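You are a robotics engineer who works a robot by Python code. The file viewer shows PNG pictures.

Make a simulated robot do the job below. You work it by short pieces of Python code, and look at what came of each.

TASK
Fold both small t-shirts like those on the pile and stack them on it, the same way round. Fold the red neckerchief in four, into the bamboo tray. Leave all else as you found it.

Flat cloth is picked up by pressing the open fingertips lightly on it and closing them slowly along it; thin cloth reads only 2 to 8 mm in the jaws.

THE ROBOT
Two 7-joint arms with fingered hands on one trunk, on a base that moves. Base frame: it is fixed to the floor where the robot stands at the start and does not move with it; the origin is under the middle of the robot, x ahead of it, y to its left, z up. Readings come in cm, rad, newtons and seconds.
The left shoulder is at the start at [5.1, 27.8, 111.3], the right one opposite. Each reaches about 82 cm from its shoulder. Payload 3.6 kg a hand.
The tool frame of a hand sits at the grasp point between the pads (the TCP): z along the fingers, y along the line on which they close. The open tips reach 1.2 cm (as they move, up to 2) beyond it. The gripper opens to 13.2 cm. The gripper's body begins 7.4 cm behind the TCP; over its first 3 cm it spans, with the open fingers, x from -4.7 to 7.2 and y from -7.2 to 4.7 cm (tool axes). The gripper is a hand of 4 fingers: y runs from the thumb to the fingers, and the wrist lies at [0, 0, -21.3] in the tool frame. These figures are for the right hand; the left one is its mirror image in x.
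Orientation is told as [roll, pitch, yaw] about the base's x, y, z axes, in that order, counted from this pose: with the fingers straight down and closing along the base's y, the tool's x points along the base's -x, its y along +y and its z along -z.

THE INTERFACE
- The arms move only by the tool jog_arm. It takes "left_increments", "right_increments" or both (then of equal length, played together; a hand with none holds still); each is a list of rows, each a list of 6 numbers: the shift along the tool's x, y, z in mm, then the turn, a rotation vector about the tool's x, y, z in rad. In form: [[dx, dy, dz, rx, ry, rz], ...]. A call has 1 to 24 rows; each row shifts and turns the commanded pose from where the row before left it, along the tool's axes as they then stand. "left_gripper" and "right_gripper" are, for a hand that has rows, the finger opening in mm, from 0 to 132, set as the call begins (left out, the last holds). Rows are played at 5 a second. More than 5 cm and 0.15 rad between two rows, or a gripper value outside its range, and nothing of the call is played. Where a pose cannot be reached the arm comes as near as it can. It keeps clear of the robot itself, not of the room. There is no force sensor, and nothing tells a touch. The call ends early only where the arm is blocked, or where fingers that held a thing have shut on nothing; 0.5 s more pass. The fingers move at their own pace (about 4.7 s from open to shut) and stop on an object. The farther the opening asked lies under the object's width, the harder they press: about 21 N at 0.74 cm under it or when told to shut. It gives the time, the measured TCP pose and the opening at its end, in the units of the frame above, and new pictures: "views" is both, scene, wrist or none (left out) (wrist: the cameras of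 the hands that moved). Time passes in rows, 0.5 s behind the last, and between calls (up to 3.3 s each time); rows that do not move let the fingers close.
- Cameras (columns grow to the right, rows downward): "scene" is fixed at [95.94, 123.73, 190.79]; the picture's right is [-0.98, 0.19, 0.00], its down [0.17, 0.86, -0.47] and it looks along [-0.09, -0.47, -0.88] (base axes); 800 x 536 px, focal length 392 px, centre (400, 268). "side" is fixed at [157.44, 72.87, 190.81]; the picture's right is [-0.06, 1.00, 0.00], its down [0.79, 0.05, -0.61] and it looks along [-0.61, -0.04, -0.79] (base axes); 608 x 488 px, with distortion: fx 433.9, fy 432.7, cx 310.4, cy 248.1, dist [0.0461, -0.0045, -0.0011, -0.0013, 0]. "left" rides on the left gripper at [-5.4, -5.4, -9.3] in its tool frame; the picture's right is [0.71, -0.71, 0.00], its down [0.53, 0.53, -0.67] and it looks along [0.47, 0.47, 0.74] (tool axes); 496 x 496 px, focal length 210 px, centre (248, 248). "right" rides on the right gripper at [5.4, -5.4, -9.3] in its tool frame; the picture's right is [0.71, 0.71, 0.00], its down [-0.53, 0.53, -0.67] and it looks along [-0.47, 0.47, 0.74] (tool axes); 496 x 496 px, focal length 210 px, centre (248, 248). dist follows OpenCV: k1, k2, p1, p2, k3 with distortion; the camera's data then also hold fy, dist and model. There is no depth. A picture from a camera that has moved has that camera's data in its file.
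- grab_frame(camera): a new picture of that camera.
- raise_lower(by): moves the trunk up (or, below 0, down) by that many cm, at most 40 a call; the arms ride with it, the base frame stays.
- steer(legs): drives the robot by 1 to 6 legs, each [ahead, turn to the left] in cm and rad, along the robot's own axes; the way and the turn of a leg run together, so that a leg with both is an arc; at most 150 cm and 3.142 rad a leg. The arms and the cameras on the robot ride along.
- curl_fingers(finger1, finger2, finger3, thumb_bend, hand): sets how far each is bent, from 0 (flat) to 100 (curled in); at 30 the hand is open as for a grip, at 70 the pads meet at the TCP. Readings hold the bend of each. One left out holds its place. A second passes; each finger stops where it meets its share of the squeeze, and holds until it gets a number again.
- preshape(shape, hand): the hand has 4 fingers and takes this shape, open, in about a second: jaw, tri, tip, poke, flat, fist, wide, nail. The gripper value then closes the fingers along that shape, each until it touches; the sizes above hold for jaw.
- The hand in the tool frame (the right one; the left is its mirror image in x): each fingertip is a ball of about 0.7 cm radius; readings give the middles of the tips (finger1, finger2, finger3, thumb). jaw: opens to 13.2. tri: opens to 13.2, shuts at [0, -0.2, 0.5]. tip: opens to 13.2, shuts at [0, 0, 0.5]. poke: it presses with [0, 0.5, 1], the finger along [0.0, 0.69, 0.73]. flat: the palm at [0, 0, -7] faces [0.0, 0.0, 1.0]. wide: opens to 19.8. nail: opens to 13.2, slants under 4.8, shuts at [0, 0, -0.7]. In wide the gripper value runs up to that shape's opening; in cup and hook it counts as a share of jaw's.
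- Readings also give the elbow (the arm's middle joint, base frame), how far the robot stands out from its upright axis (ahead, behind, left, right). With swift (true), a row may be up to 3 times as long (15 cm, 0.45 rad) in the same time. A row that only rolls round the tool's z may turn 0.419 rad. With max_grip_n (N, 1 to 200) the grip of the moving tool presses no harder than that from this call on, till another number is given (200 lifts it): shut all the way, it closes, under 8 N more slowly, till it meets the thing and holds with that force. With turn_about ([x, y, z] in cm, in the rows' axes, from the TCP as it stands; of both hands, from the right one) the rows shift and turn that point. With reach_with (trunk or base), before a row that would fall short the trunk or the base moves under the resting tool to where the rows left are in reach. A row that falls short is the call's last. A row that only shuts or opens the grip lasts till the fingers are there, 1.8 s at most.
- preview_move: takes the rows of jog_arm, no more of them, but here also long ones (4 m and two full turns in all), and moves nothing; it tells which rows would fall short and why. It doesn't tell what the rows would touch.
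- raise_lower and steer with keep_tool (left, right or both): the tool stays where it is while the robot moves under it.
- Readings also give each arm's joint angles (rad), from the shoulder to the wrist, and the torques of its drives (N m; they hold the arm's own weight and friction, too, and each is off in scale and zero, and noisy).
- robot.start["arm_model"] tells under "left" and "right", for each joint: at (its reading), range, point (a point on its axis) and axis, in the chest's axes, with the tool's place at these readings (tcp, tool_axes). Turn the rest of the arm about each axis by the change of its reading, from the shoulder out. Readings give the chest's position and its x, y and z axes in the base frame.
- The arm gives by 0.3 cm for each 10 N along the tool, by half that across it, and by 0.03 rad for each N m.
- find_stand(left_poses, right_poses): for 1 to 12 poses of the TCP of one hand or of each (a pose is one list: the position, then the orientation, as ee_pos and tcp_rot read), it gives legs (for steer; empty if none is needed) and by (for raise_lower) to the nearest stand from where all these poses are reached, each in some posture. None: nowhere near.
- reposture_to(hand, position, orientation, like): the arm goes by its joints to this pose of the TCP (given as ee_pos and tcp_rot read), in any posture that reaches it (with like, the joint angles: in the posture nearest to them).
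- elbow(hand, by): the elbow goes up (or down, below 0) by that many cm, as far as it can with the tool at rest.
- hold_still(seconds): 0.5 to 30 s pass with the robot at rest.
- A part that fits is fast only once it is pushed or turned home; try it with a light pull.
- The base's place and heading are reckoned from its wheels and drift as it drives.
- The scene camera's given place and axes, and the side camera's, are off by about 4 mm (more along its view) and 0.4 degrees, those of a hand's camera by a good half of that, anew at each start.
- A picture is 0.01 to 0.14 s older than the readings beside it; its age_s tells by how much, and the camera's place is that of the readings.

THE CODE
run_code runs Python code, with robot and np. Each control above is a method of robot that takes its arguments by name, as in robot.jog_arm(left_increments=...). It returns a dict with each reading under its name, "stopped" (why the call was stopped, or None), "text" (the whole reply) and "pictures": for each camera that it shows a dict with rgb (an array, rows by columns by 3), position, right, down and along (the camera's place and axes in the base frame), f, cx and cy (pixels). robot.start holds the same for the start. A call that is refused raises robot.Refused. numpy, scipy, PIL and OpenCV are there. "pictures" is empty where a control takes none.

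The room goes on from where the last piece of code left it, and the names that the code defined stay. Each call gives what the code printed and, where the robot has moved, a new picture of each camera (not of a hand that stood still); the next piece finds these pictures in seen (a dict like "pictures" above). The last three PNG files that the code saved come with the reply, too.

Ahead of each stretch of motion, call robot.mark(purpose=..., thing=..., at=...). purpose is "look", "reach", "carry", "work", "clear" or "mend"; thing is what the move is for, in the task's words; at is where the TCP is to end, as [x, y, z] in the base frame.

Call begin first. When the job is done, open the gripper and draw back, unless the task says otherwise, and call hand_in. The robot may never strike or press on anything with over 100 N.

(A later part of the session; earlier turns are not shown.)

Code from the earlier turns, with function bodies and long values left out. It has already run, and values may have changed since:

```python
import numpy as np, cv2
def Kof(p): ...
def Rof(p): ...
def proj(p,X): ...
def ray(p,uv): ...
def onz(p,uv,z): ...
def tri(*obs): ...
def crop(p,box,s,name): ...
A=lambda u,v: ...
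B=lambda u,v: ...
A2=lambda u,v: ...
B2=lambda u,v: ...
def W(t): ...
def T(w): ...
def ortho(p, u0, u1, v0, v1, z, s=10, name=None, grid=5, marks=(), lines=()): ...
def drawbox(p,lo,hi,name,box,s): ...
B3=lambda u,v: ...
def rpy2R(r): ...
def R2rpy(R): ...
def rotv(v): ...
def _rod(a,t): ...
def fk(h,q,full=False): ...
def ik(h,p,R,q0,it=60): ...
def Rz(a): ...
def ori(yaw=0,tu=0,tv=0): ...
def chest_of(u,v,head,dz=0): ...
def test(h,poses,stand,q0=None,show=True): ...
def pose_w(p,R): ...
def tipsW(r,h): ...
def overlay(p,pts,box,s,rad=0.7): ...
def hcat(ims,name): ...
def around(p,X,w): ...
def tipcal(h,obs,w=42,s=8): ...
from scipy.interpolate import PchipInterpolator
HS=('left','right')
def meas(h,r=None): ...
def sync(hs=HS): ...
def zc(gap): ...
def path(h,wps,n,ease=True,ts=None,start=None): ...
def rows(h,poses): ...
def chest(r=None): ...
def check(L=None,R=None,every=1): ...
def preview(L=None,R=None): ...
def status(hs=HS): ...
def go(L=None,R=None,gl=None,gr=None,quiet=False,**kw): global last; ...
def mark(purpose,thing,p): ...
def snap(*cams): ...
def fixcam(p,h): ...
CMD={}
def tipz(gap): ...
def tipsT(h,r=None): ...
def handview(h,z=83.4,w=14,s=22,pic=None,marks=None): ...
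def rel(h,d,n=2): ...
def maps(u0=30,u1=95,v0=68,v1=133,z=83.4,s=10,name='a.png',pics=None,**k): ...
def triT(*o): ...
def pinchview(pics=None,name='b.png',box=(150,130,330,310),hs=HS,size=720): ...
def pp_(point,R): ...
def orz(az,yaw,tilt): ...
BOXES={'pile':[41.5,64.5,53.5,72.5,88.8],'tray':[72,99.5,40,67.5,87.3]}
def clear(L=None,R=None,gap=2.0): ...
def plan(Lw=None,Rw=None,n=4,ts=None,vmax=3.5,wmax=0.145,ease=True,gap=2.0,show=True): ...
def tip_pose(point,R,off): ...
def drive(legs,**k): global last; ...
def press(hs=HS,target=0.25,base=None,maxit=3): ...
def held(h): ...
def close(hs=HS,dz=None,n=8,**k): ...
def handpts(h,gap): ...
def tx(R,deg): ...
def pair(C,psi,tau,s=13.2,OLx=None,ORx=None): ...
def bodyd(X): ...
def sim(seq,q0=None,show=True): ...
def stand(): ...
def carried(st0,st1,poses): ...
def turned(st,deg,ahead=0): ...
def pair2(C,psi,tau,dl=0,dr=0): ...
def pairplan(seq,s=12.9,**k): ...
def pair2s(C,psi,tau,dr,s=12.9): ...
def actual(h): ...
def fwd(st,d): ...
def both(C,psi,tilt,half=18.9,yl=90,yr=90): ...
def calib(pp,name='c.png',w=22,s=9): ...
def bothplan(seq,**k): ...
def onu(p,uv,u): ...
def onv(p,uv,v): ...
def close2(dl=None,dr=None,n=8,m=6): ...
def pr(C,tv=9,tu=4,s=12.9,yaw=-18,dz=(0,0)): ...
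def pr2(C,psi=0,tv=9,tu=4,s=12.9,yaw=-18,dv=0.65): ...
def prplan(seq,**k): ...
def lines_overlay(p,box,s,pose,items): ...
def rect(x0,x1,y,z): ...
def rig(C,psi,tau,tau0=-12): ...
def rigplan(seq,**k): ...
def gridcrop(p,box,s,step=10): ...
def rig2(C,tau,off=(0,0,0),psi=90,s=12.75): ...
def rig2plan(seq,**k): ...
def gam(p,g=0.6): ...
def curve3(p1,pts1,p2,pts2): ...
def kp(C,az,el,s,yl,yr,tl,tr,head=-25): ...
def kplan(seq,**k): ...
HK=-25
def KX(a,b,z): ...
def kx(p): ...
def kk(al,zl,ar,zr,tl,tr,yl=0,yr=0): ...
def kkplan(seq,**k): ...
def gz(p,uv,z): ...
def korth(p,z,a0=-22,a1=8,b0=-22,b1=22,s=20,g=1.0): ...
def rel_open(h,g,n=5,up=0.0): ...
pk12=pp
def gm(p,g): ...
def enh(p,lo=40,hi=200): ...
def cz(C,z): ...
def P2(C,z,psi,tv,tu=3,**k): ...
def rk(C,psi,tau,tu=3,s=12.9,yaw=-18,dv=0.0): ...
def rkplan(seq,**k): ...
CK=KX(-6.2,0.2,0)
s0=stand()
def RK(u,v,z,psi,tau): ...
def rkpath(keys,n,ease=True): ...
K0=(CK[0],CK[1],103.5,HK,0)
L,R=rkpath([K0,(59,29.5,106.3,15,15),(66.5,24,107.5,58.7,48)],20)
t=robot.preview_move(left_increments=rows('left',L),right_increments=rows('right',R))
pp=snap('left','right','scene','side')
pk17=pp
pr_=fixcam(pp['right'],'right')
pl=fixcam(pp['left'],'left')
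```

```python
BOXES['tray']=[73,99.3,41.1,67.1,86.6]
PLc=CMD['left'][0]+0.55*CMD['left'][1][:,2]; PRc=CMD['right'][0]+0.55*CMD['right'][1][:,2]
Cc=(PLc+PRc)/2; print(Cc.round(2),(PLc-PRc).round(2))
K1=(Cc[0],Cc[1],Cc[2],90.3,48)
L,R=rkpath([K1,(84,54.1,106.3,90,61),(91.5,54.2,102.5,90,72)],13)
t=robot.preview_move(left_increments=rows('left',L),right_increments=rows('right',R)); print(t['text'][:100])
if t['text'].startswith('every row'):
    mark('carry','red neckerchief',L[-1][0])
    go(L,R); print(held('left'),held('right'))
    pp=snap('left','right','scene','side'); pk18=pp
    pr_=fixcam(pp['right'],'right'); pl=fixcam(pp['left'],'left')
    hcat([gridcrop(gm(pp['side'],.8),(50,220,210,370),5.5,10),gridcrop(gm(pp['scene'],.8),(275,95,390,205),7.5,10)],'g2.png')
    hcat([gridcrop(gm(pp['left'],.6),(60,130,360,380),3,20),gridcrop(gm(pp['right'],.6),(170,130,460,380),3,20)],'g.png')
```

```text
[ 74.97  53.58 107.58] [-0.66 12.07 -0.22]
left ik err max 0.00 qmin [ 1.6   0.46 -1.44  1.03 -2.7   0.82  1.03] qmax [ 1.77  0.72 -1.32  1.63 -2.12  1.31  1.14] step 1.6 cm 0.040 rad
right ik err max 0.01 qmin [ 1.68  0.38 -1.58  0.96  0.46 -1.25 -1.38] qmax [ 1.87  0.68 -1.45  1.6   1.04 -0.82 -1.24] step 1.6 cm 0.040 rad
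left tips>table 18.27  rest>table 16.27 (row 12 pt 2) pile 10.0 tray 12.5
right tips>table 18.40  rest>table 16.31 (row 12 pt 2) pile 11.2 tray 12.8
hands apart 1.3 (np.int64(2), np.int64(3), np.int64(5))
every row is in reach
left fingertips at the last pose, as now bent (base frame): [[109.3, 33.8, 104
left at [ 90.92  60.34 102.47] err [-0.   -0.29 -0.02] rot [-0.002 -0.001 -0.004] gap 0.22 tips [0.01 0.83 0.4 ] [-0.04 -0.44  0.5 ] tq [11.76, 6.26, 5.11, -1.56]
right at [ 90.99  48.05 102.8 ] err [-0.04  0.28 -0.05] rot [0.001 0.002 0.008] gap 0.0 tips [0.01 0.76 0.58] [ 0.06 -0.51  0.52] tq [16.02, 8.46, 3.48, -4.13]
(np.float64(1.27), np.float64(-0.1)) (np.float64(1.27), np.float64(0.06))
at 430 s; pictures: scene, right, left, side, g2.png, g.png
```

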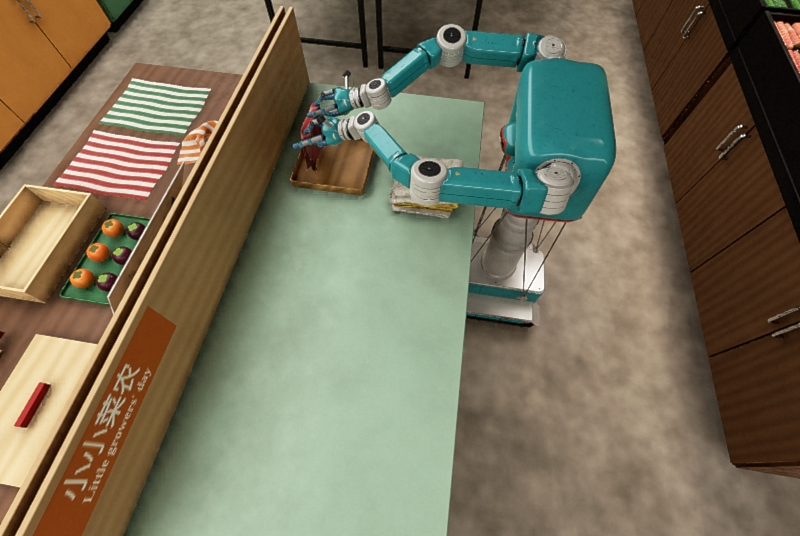

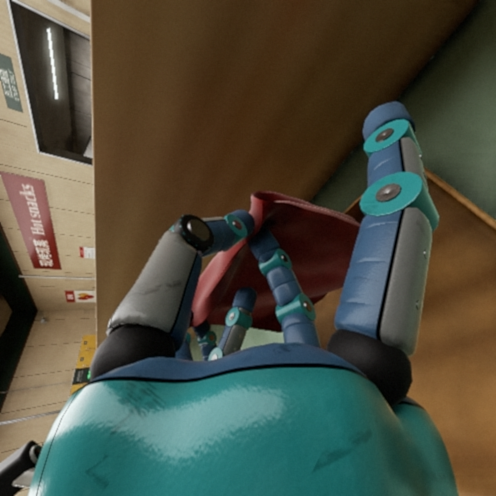

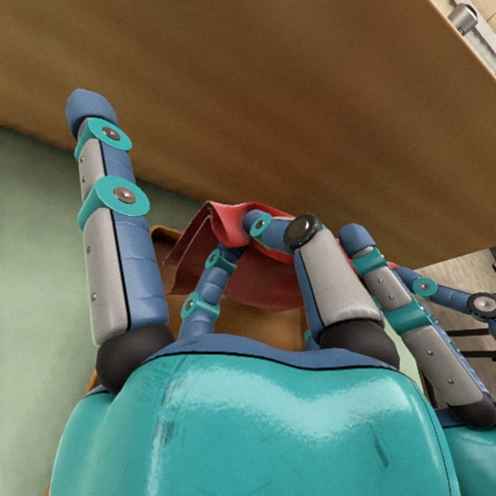

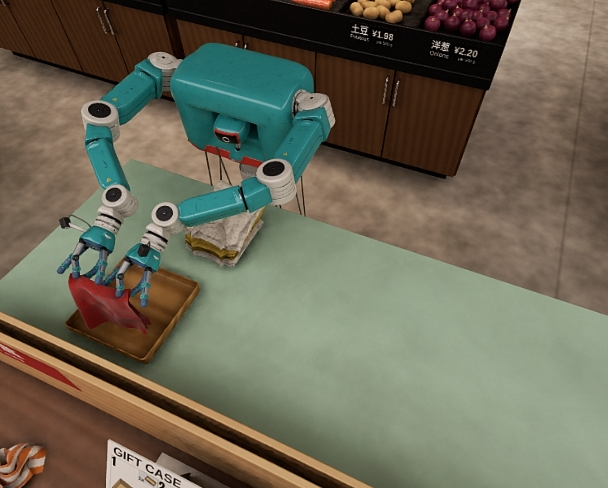

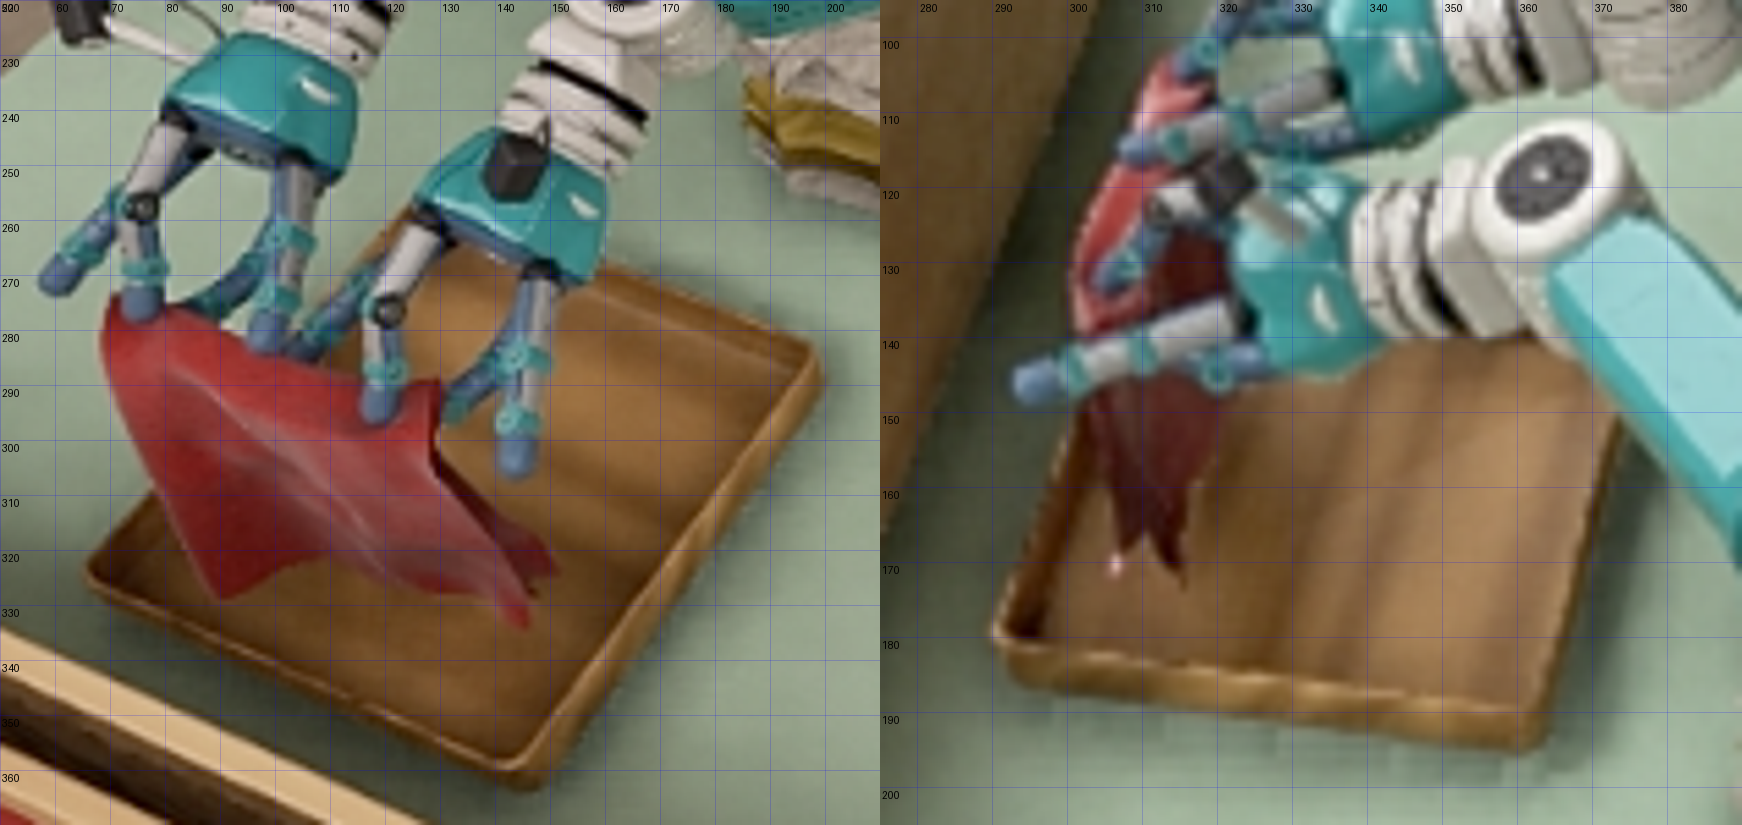

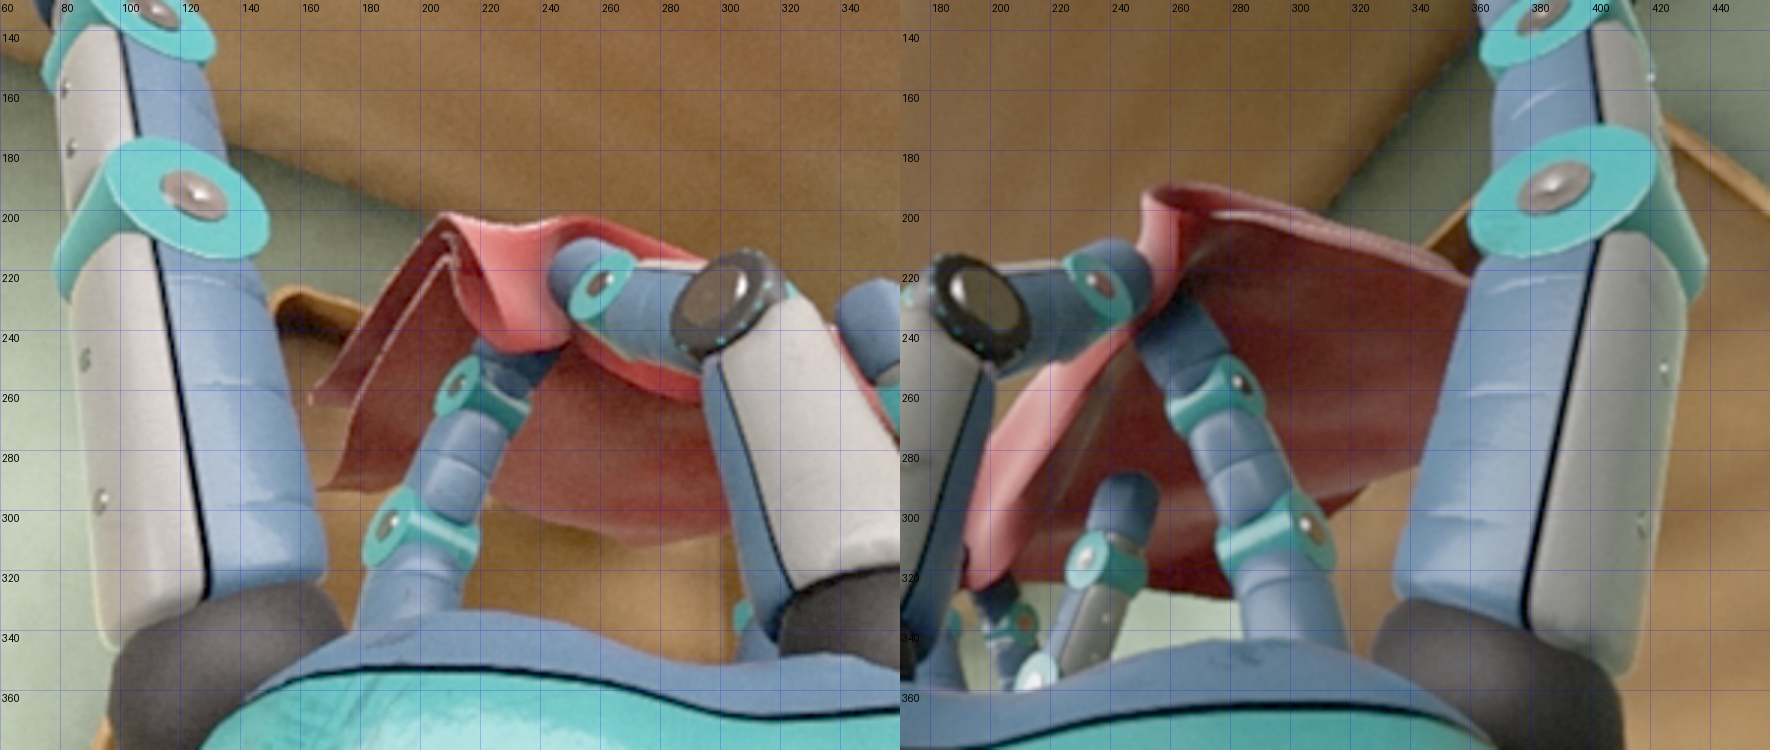

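```python
sd_,sc_=pp['side'],pp['scene']
for nm,o in (('left thumb-side',((pl,(163,264)),(sd_,(146,334)),(sc_,(306.5,171)))),('left finger-side',((pl,(165,293)),(sd_,(152,324)),(sc_,(315.5,173))))):
    X,r_=triT(*o); print(nm,X,r_)
for z in (85,86,87): print('right thumb-side',z,gz(sd_,(90,329),z).round(1), 'finger-side lower edge (left cam)',gz(pl,(275,312),z).round(1),gz(pl,(240,300),z).round(1),gz(pl,(300,306),z).round(1),'right cam',gz(pr_,(340,286),z).round(1),gz(pr_,(310,305),z).round(1))
# tray floor height from inner floor corner
hcat([gridcrop(gm(pk17['left'],.7),(140,70,340,290),4,10),gridcrop(gm(pk17['right'],.7),(200,50,380,230),4.5,10)],'g.png')
hcat([gridcrop(gm(pk12['side'],.8),(55,245,210,370),7,10)],'g2.png')
```

```text
left thumb-side [92.94 64.09 89.76] [0.08, 0.41, 0.46]
left finger-side [90.06 63.27 88.81] [0.26, 0.34, 0.13]
right thumb-side 85 [96.4 47.4 85. ] finger-side lower edge (left cam) [92.  47.3 85. ] [92.5 53.1 85. ] [93.8 42.7 85. ] right cam [92.5 55.3 85. ] [92.8 61.1 85. ]
right thumb-side 86 [96.6 48.1 86. ] finger-side lower edge (left cam) [91.7 47.9 86. ] [92.2 53.5 86. ] [93.5 43.5 86. ] right cam [92.2 54.7 86. ] [92.4 60.3 86. ]
right thumb-side 87 [96.9 48.8 87. ] finger-side lower edge (left cam) [91.4 48.5 87. ] [91.9 53.9 87. ] [93.1 44.3 87. ] right cam [91.8 54.1 87. ] [92.  59.4 87. ]
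at 430 s; pictures: g.png, g2.png
```

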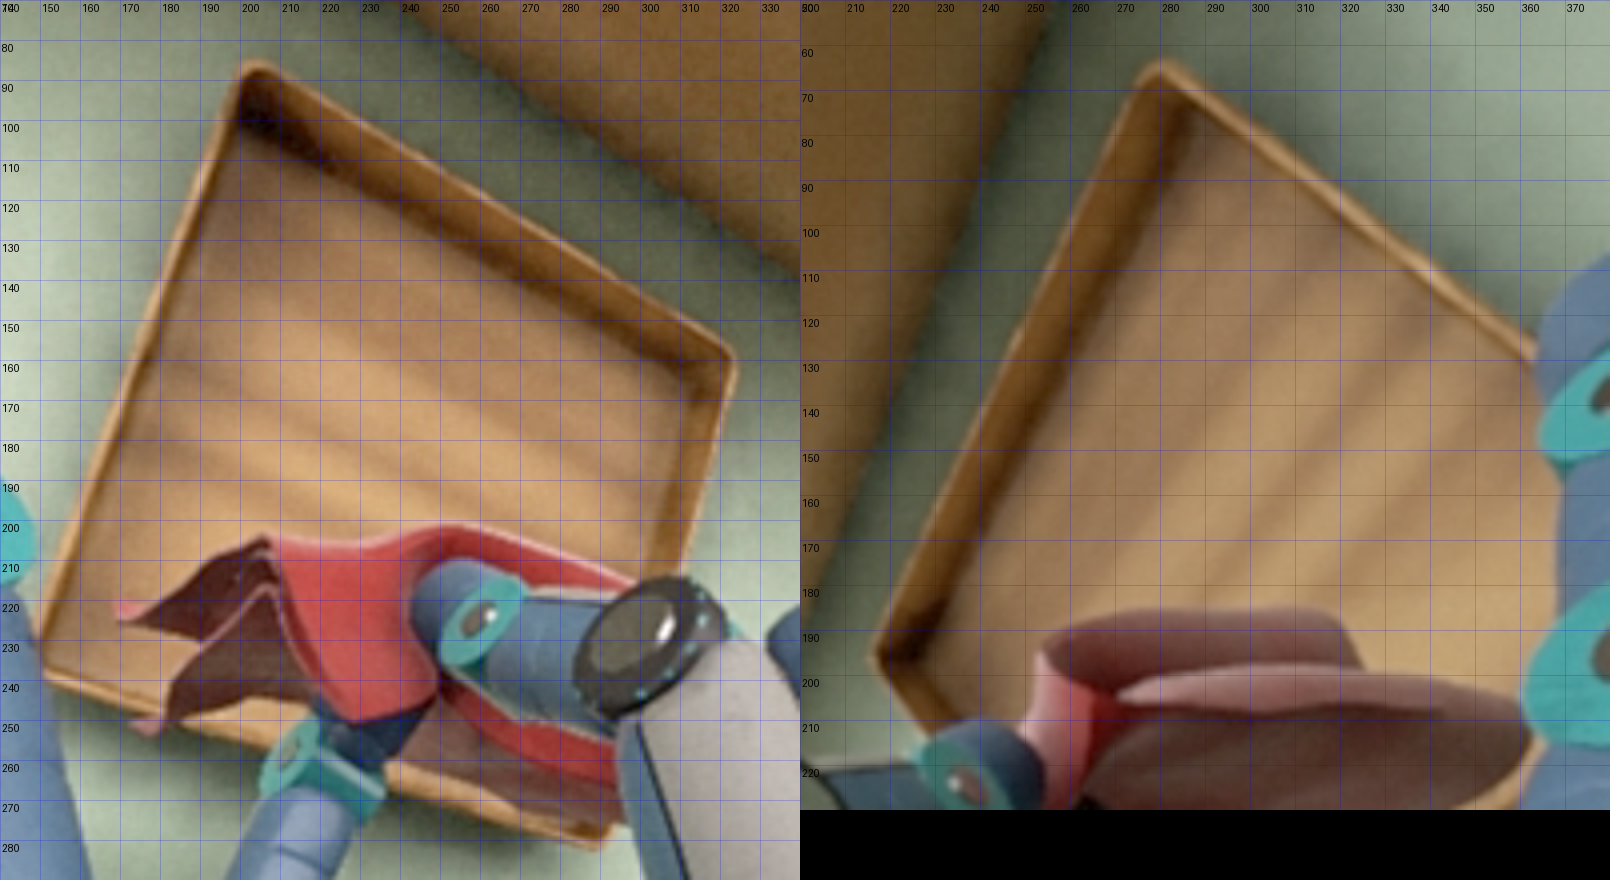

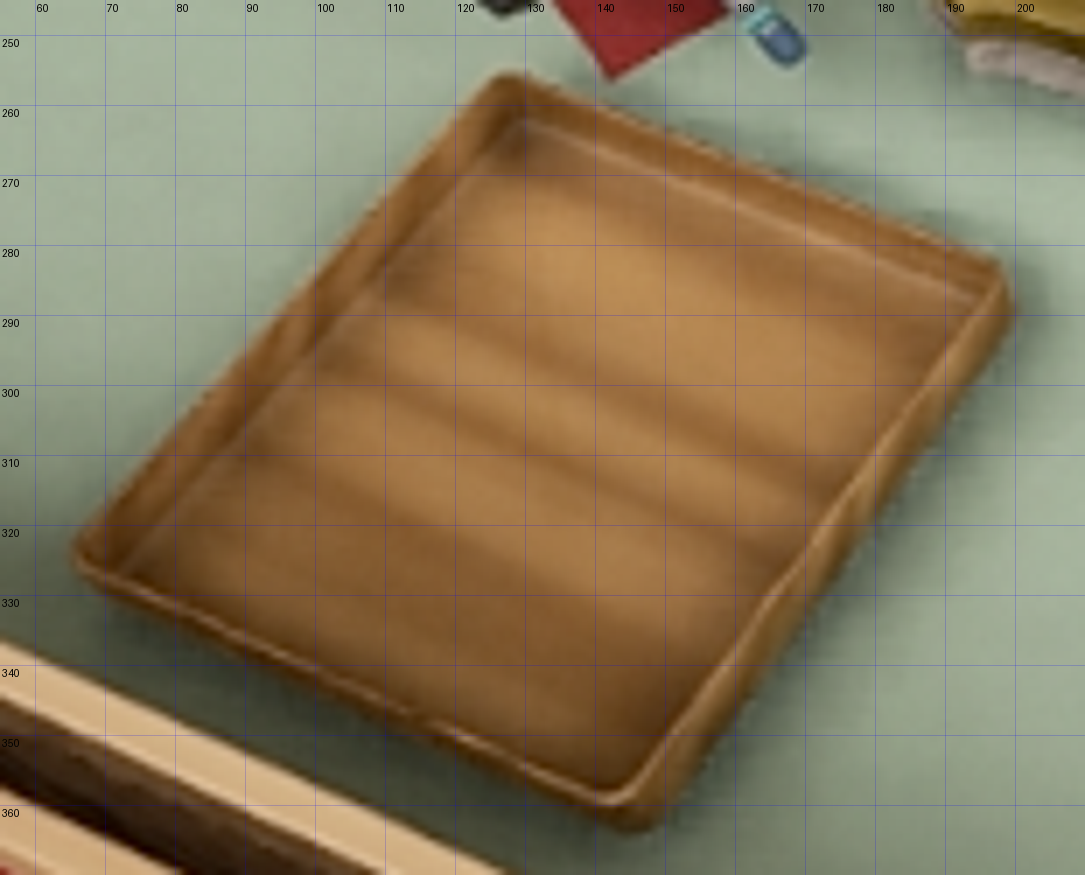

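```python
SK=12.0
def RK(u,v,z,psi,tau): return rk((u,v,z),psi,tau,3,SK,-18,-0.4)
def fpts(gap=0):
    r=gap/2+0.65;k=3.6+0.45*gap/2; sx=8.3+gap*0.33; sz=0.07-gap*0.25
    P_=[]
    for s_ in (1,-1):
        for x in np.linspace(0,1,7): P_.append((s_*(sx*(1-x)+4.6*x),0,sz*(1-x)-8.0*x,0.75+0.25*min(1,2*x)))
        for x in np.linspace(0,1,4): P_.append((0,s_*(r*(1-x)+k*x),0.5*(1-x)-2.6*x,0.7+0.3*x))
        for x in np.linspace(0,1,4)[1:]: P_.append((0,s_*(k*(1-x)+3.8*x),-2.6*(1-x)-8*x,1.0))
    return np.array(P_)
RIM=np.array([(73.6,v_,86.2) for v_ in np.arange(42,66.5,.3)]+[(98.7,v_,86.2) for v_ in np.arange(42,66.5,.3)]+[(u_,v_,86.2) for u_ in np.arange(74,98.5,.3) for v_ in (41.6,66.7)])
def rimclear(L,R,gap=0):
    H=fpts(gap); XX={}
    for h,ps in zip(HS,(L,R)):
        X=np.array([p+H[:,:3]@Rm.T for p,Rm in ps]); XX[h]=X
        d=np.linalg.norm(X[:,:,None]-RIM[None,None],axis=-1).min(-1)-H[:,3]-0.4; i=np.unravel_index(d.argmin(),d.shape)
        print(h,'rim %.2f'%d.min(),'row',i[0],'pt',H[i[1]].round(1),X[i].round(1),'lowest %.1f'%(X[...,2]-H[:,3]).min())
    d=np.linalg.norm(XX['left'][:,:,None]-XX['right'][:,None],axis=-1)-H[:,3][:,None]-H[:,3][None]; print('fingers apart %.2f'%d.min())
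for key in ((79,53.3,87.2,90,27),(79,53.3,86.5,90,20),(79.5,53.3,87,90,22),(79.5,53.3,86,90,18),(80,53.3,86.5,90,22)):
    a_,b_=RK(*key); print(key); rimclear([a_],[b_]); check([a_],[b_]) if False else None
    sim([(stand(),CMD['left'],CMD['right']),(stand(),a_,b_)])
```

```text
(79, 53.3, 87.2, 90, 27)
left rim 0.92 row 0 pt [ 0.   3.6 -2.6  1. ] [74.4 60.6 88.4] lowest 86.0
right rim 0.88 row 0 pt [ 7.7  0.  -1.3  0.8] [76.4 39.9 87.5] lowest 85.4
fingers apart 2.02
[14. 52.  0.  0.] l e0.0 body19.9 [ 1.5  0.4 -1.4  1.1 -1.9  1.2  0.7] | r e0.0 body19.0 [ 1.6  0.4 -1.5  1.1  1.3 -1.1 -1.7] arms 3.2
(79, 53.3, 86.5, 90, 20)
left rim 0.11 row 0 pt [-8.3  0.   0.1  0.8] [81.2 67.2 87.4] lowest 85.6
right rim 0.67 row 0 pt [ 7.7  0.  -1.3  0.8] [76.4 39.9 87.1] lowest 85.0
fingers apart 2.02
[14. 52.  0.  0.] l e0.0 body19.1 [ 1.5  0.4 -1.3  0.9 -1.8  1.2  0.6] | r e0.0 body18.7 [ 1.6  0.3 -1.4  0.9  1.4 -1.2 -1.9] arms 3.2
(79.5, 53.3, 87, 90, 22)
left rim 0.66 row 0 pt [-8.3  0.   0.1  0.8] [81.7 67.2 87.9] lowest 86.0
right rim 0.89 row 0 pt [ 7.7  0.  -1.3  0.8] [76.9 39.9 87.5] lowest 85.4
fingers apart 2.02
[14. 52.  0.  0.] l e0.0 body19.2 [ 1.5  0.4 -1.3  0.9 -1.8  1.2  0.6] | r e0.0 body18.8 [ 1.6  0.4 -1.4  0.9  1.4 -1.1 -1.9] arms 3.2
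(79.5, 53.3, 86, 90, 18)
left rim -0.38 row 0 pt [-8.3  0.   0.1  0.8] [81.7 67.2 86.8] lowest 85.1
right rim 0.52 row 0 pt [ 7.7  0.  -1.3  0.8] [77.  39.9 86.7] lowest 84.6
fingers apart 2.02
[14. 52.  0.  0.] l e0.0 body18.5 [ 1.5  0.3 -1.3  0.8 -1.8  1.2  0.5] | r e0.0 body18.2 [ 1.6  0.3 -1.4  0.8  1.4 -1.2 -2. ] arms 3.2
(80, 53.3, 86.5, 90, 22)
left rim 0.18 row 0 pt [-8.3  0.   0.1  0.8] [82.2 67.2 87.4] lowest 85.5
right rim 0.64 row 0 pt [ 7.7  0.  -1.3  0.8] [77.4 39.9 87. ] lowest 84.9
fingers apart 2.02
[14. 52.  0.  0.] l e0.0 body18.9 [ 1.5  0.3 -1.3  0.9 -1.8  1.2  0.5] | r e0.0 body18.6 [ 1.6  0.3 -1.4  0.9  1.4 -1.1 -1.9] arms 3.2
at 430 s; pictures: none, as the robot has not moved
```

```python
def rkpath(keys,n,ease=True,ts=None):
    K=np.array(keys,float); d=np.sqrt((np.diff(K[:,:3],axis=0)**2).sum(1)+(0.1*np.diff(K[:,3]))**2+(0.1*np.diff(K[:,4]))**2)
    ts=np.r_[0,np.cumsum(d)]/d.sum() if ts is None else np.r_[0,ts]/ts[-1]
    f=PchipInterpolator(ts,K); s=np.arange(1,n+1)/n
    if ease: s=0.5*s+0.5*(3*s*s-2*s**3)
    P_=[RK(*f(x)) for x in s]; L,R=[p[0] for p in P_],[p[1] for p in P_]
    check(L,R); clear(L,R,0); rimclear(L,R); return L,R
L,R=rkpath([(91.5,54.2,102.5,90,72),(93,53.7,100.6,90,72),(94.4,53.3,99.5,90,71),(93.2,53.2,98.2,90,67),(90.2,53.2,96.2,90,59),(86,53.2,92.9,90,47)],13,ts=[2.2,4.2,6,8.3,11.5])
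t=robot.preview_move(left_increments=rows('left',L),right_increments=rows('right',R)); print(t['text'][:100])
if t['text'].startswith('every row'):
    mark('carry','red neckerchief',L[-1][0])
    go(L,R); print(held('left'),held('right'))
    pp=snap('left','right','scene','side'); pk19=pp
    pr_=fixcam(pp['right'],'right'); pl=fixcam(pp['left'],'left')
    hcat([gridcrop(gm(pp['side'],.8),(50,220,210,370),5.5,10),gridcrop(gm(pp['scene'],.8),(275,95,390,205),7.5,10)],'g2.png')
    hcat([ortho(gm(pl,.8),70,102,38,70,84,18),ortho(gm(pr_,.8),70,102,38,70,84,18),ortho(gm(pp['side'],.8),70,102,38,70,84,18)],'o.png')
```

```text
left ik err max 0.01 qmin [ 1.55  0.28 -1.42  0.69 -2.73  0.66  0.83] qmax [ 1.58  0.43 -1.38  1.04 -2.25  0.98  1.13] step 1.7 cm 0.067 rad
right ik err max 0.01 qmin [ 1.62  0.25 -1.57  0.67  0.44 -0.93 -1.57] qmax [ 1.66  0.41 -1.51  1.04  0.93 -0.65 -1.26] step 1.7 cm 0.067 rad
left tips>table 8.85  rest>table 7.93 (row 12 pt 6) pile 8.4 tray 4.1
right tips>table 8.89  rest>table 7.42 (row 12 pt 6) pile 10.0 tray 4.0
hands apart 0.6 (np.int64(0), np.int64(3), np.int64(5))
left rim 7.32 row 12 pt [-8.3  0.   0.1  0.8] [87.6 67.1 94.7] lowest 90.8
right rim 4.36 row 12 pt [8.3 0.  0.1 0.8] [84.4 39.3 91.2] lowest 90.4
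fingers apart 2.02
every row is in reach
left fingertips at the last pose, as now bent (base frame): [[104.5, 34.1, 94.
left at [85.55 59.18 93.13] err [ 0.09 -0.04 -0.  ] rot [-0.    -0.005 -0.002] gap 0.22 tips [0.01 0.83 0.4 ] [-0.04 -0.44  0.5 ] tq [12.38, 4.34, 5.37, 0.05]
right at [85.79 47.19 93.39] err [ 0.06  0.02 -0.02] rot [ 0.002 -0.001  0.003] gap 0.0 tips [0.01 0.76 0.58] [ 0.06 -0.51  0.52] tq [16.72, 5.34, 4.95, -2.36]
(np.float64(1.27), np.float64(-0.1)) (np.float64(1.27), np.float64(0.06))
at 434 s; pictures: scene, right, left, side, g2.png, o.png
```

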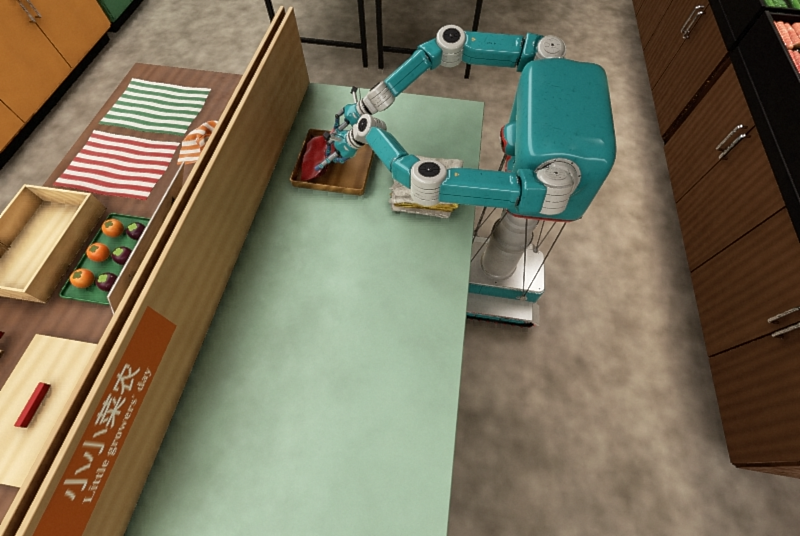

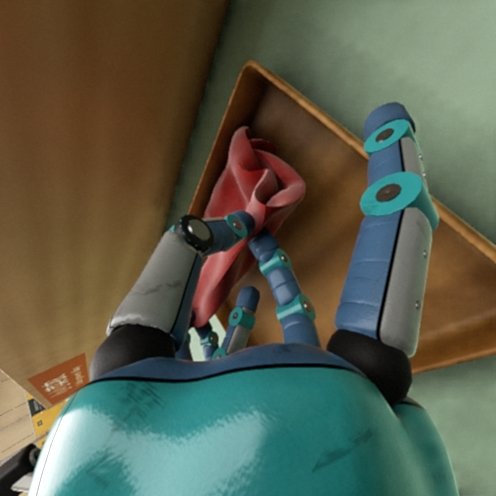

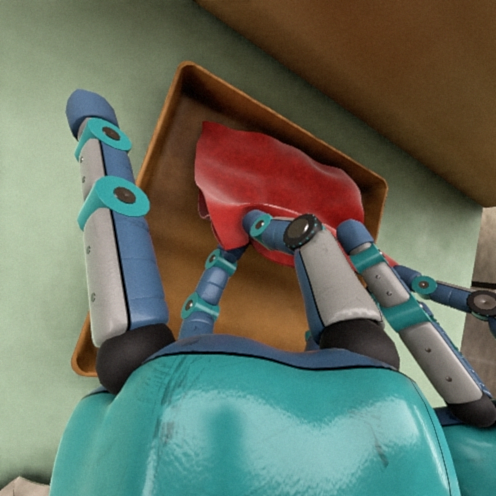

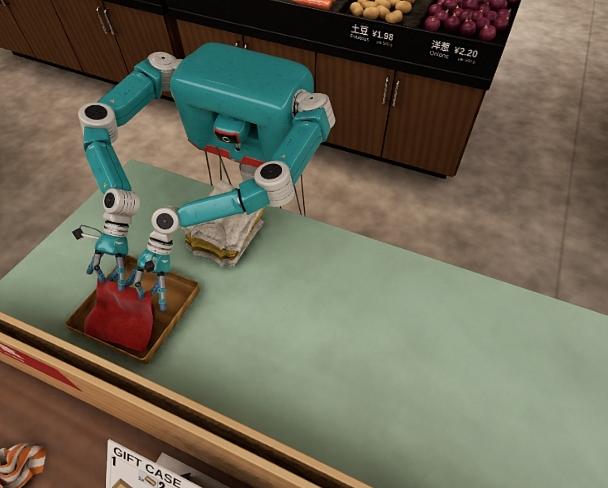

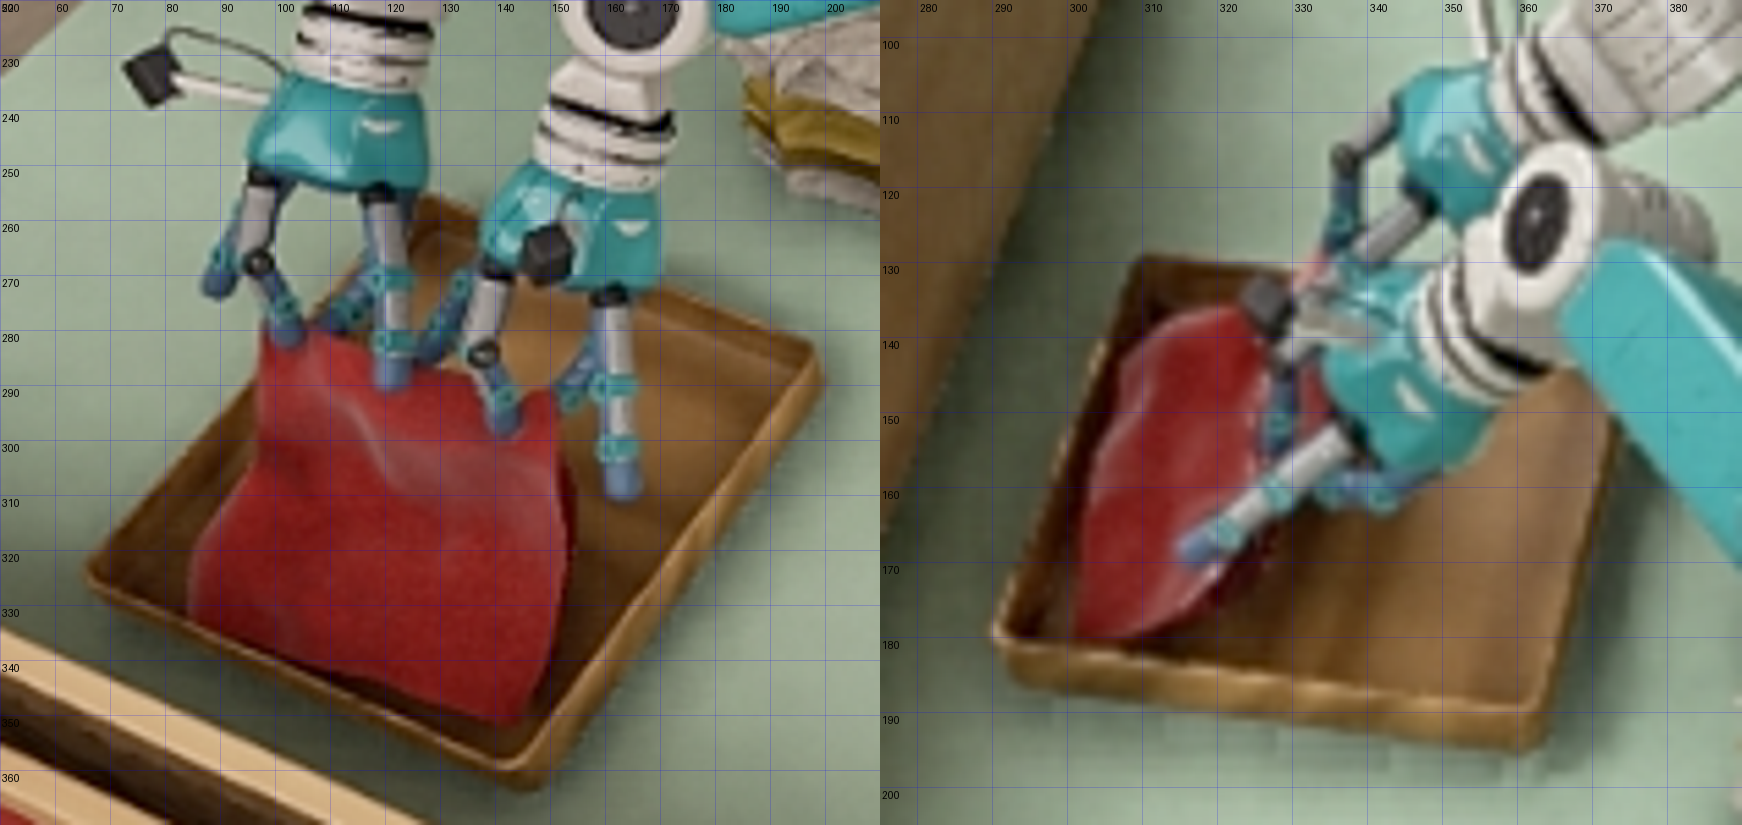

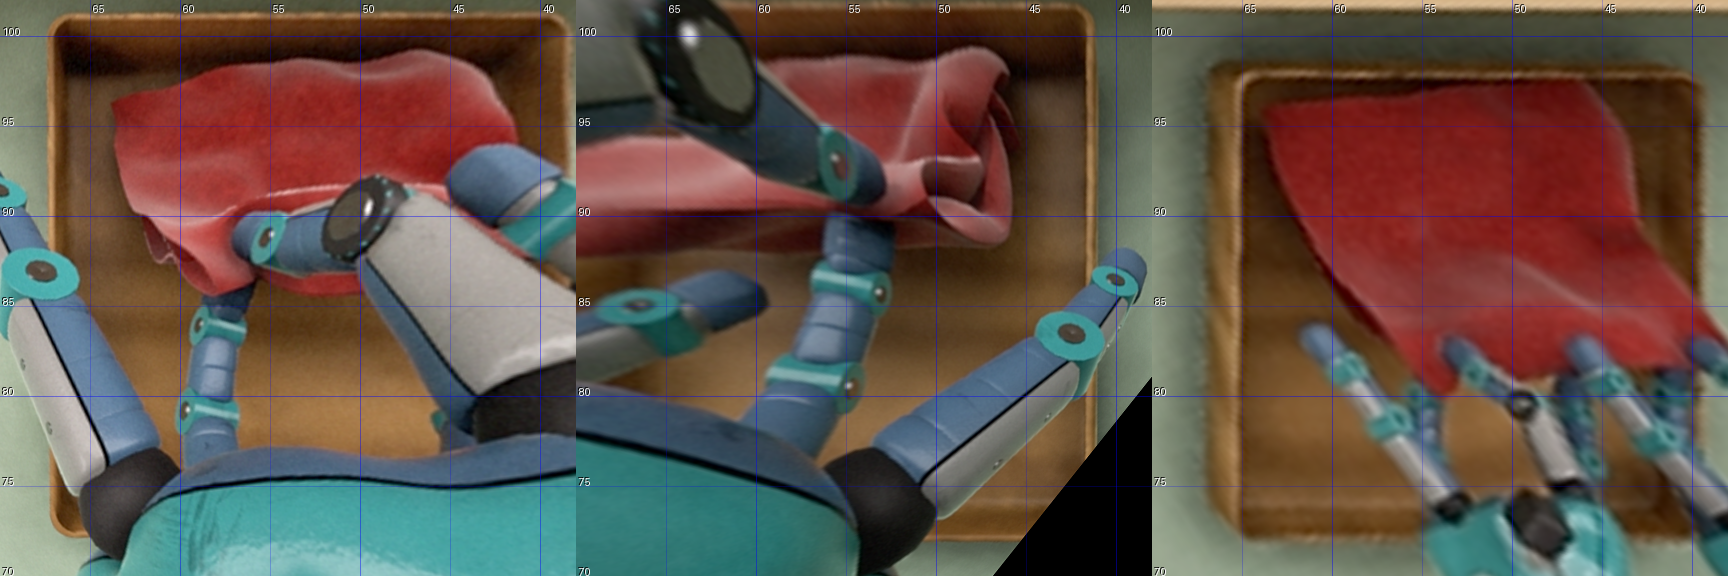

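```python
hcat([gridcrop(gm(pp['left'],.55),(180,105,300,265),6,10),gridcrop(gm(pp['right'],.55),(195,115,320,275),6,10)],'g.png')
```

```text
at 434 s; pictures: g.png
```

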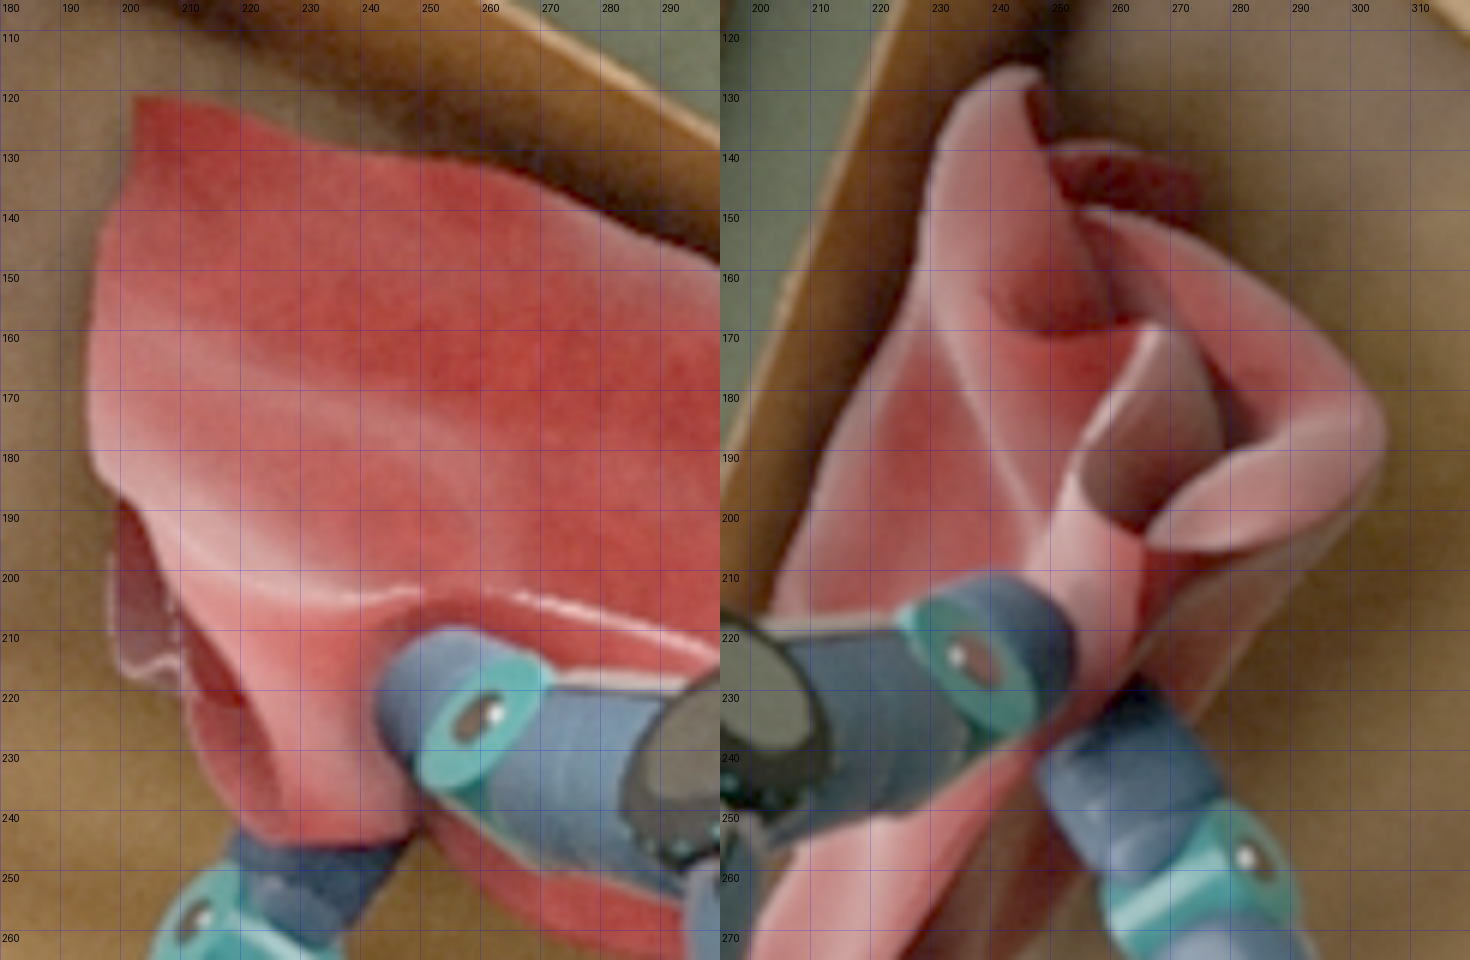

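```python
L,R=rkpath([(86,53.2,92.9,90,47),(81.9,53.3,89.9,90,36),(78.7,53.3,87.6,90,26)],7)
t=robot.preview_move(left_increments=rows('left',L),right_increments=rows('right',R)); print(t['text'][:100])
if t['text'].startswith('every row'):
    mark('carry','red neckerchief',L[-1][0])
    go(L,R); print(held('left'),held('right'))
    pp=snap('left','right','scene','side'); pk20=pp
    pr_=fixcam(pp['right'],'right'); pl=fixcam(pp['left'],'left')
    hcat([gridcrop(gm(pp['side'],.8),(50,220,210,370),5.5,10),gridcrop(gm(pp['scene'],.8),(275,95,390,205),7.5,10)],'g2.png')
    hcat([ortho(gm(pl,.7),70,102,38,70,84,18),ortho(gm(pr_,.7),70,102,38,70,84,18),ortho(gm(pp['side'],.8),70,102,38,70,84,18)],'o.png')
    hcat([gridcrop(gm(pp['left'],.55),(150,20,330,265),4,20),gridcrop(gm(pp['right'],.55),(130,20,330,275),4,20)],'g.png')
```

```text
left ik err max 0.00 qmin [ 1.52  0.43 -1.4   1.06 -2.2   0.99  0.71] qmax [ 1.56  0.44 -1.35  1.11 -1.93  1.18  0.84] step 1.6 cm 0.065 rad
right ik err max 0.00 qmin [ 1.58  0.41 -1.52  1.05  0.97 -1.11 -1.73] qmax [ 1.62  0.43 -1.47  1.11  1.26 -0.94 -1.57] step 1.6 cm 0.065 rad
left tips>table 3.79  rest>table 3.51 (row 6 pt 6) pile 5.0 tray -0.3
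right tips>table 3.72  rest>table 2.71 (row 6 pt 6) pile 7.2 tray 0.2
hands apart 0.6 (np.int64(1), np.int64(3), np.int64(5))
left rim 1.30 row 6 pt [8.3 0.  0.1 0.8] [75.8 51.4 87.2] lowest 86.5
right rim 1.10 row 6 pt [8.3 0.  0.1 0.8] [76.6 39.4 86.6] lowest 85.9
fingers apart 2.02
every row is in reach
left fingertips at the last pose, as now bent (base frame): [[98.2, 36.5, 88.2
left at [78.4  59.29 88.  ] err [ 0.11 -0.04 -0.01] rot [-0.002 -0.001 -0.005] gap 0.22 tips [0.01 0.83 0.4 ] [-0.04 -0.44  0.5 ] tq [11.64, 3.62, 5.6, -0.16]
right at [78.74 47.31 88.21] err [0.1  0.04 0.03] rot [ 0.002 -0.005  0.001] gap 0.0 tips [-0.02  0.8   0.58] [ 0.06 -0.51  0.52] tq [15.95, 4.57, 4.56, -1.79]
(np.float64(1.27), np.float64(-0.1)) (np.float64(1.31), np.float64(0.06))
at 436 s; pictures: scene, right, left, side, g2.png, o.png, g.png
```

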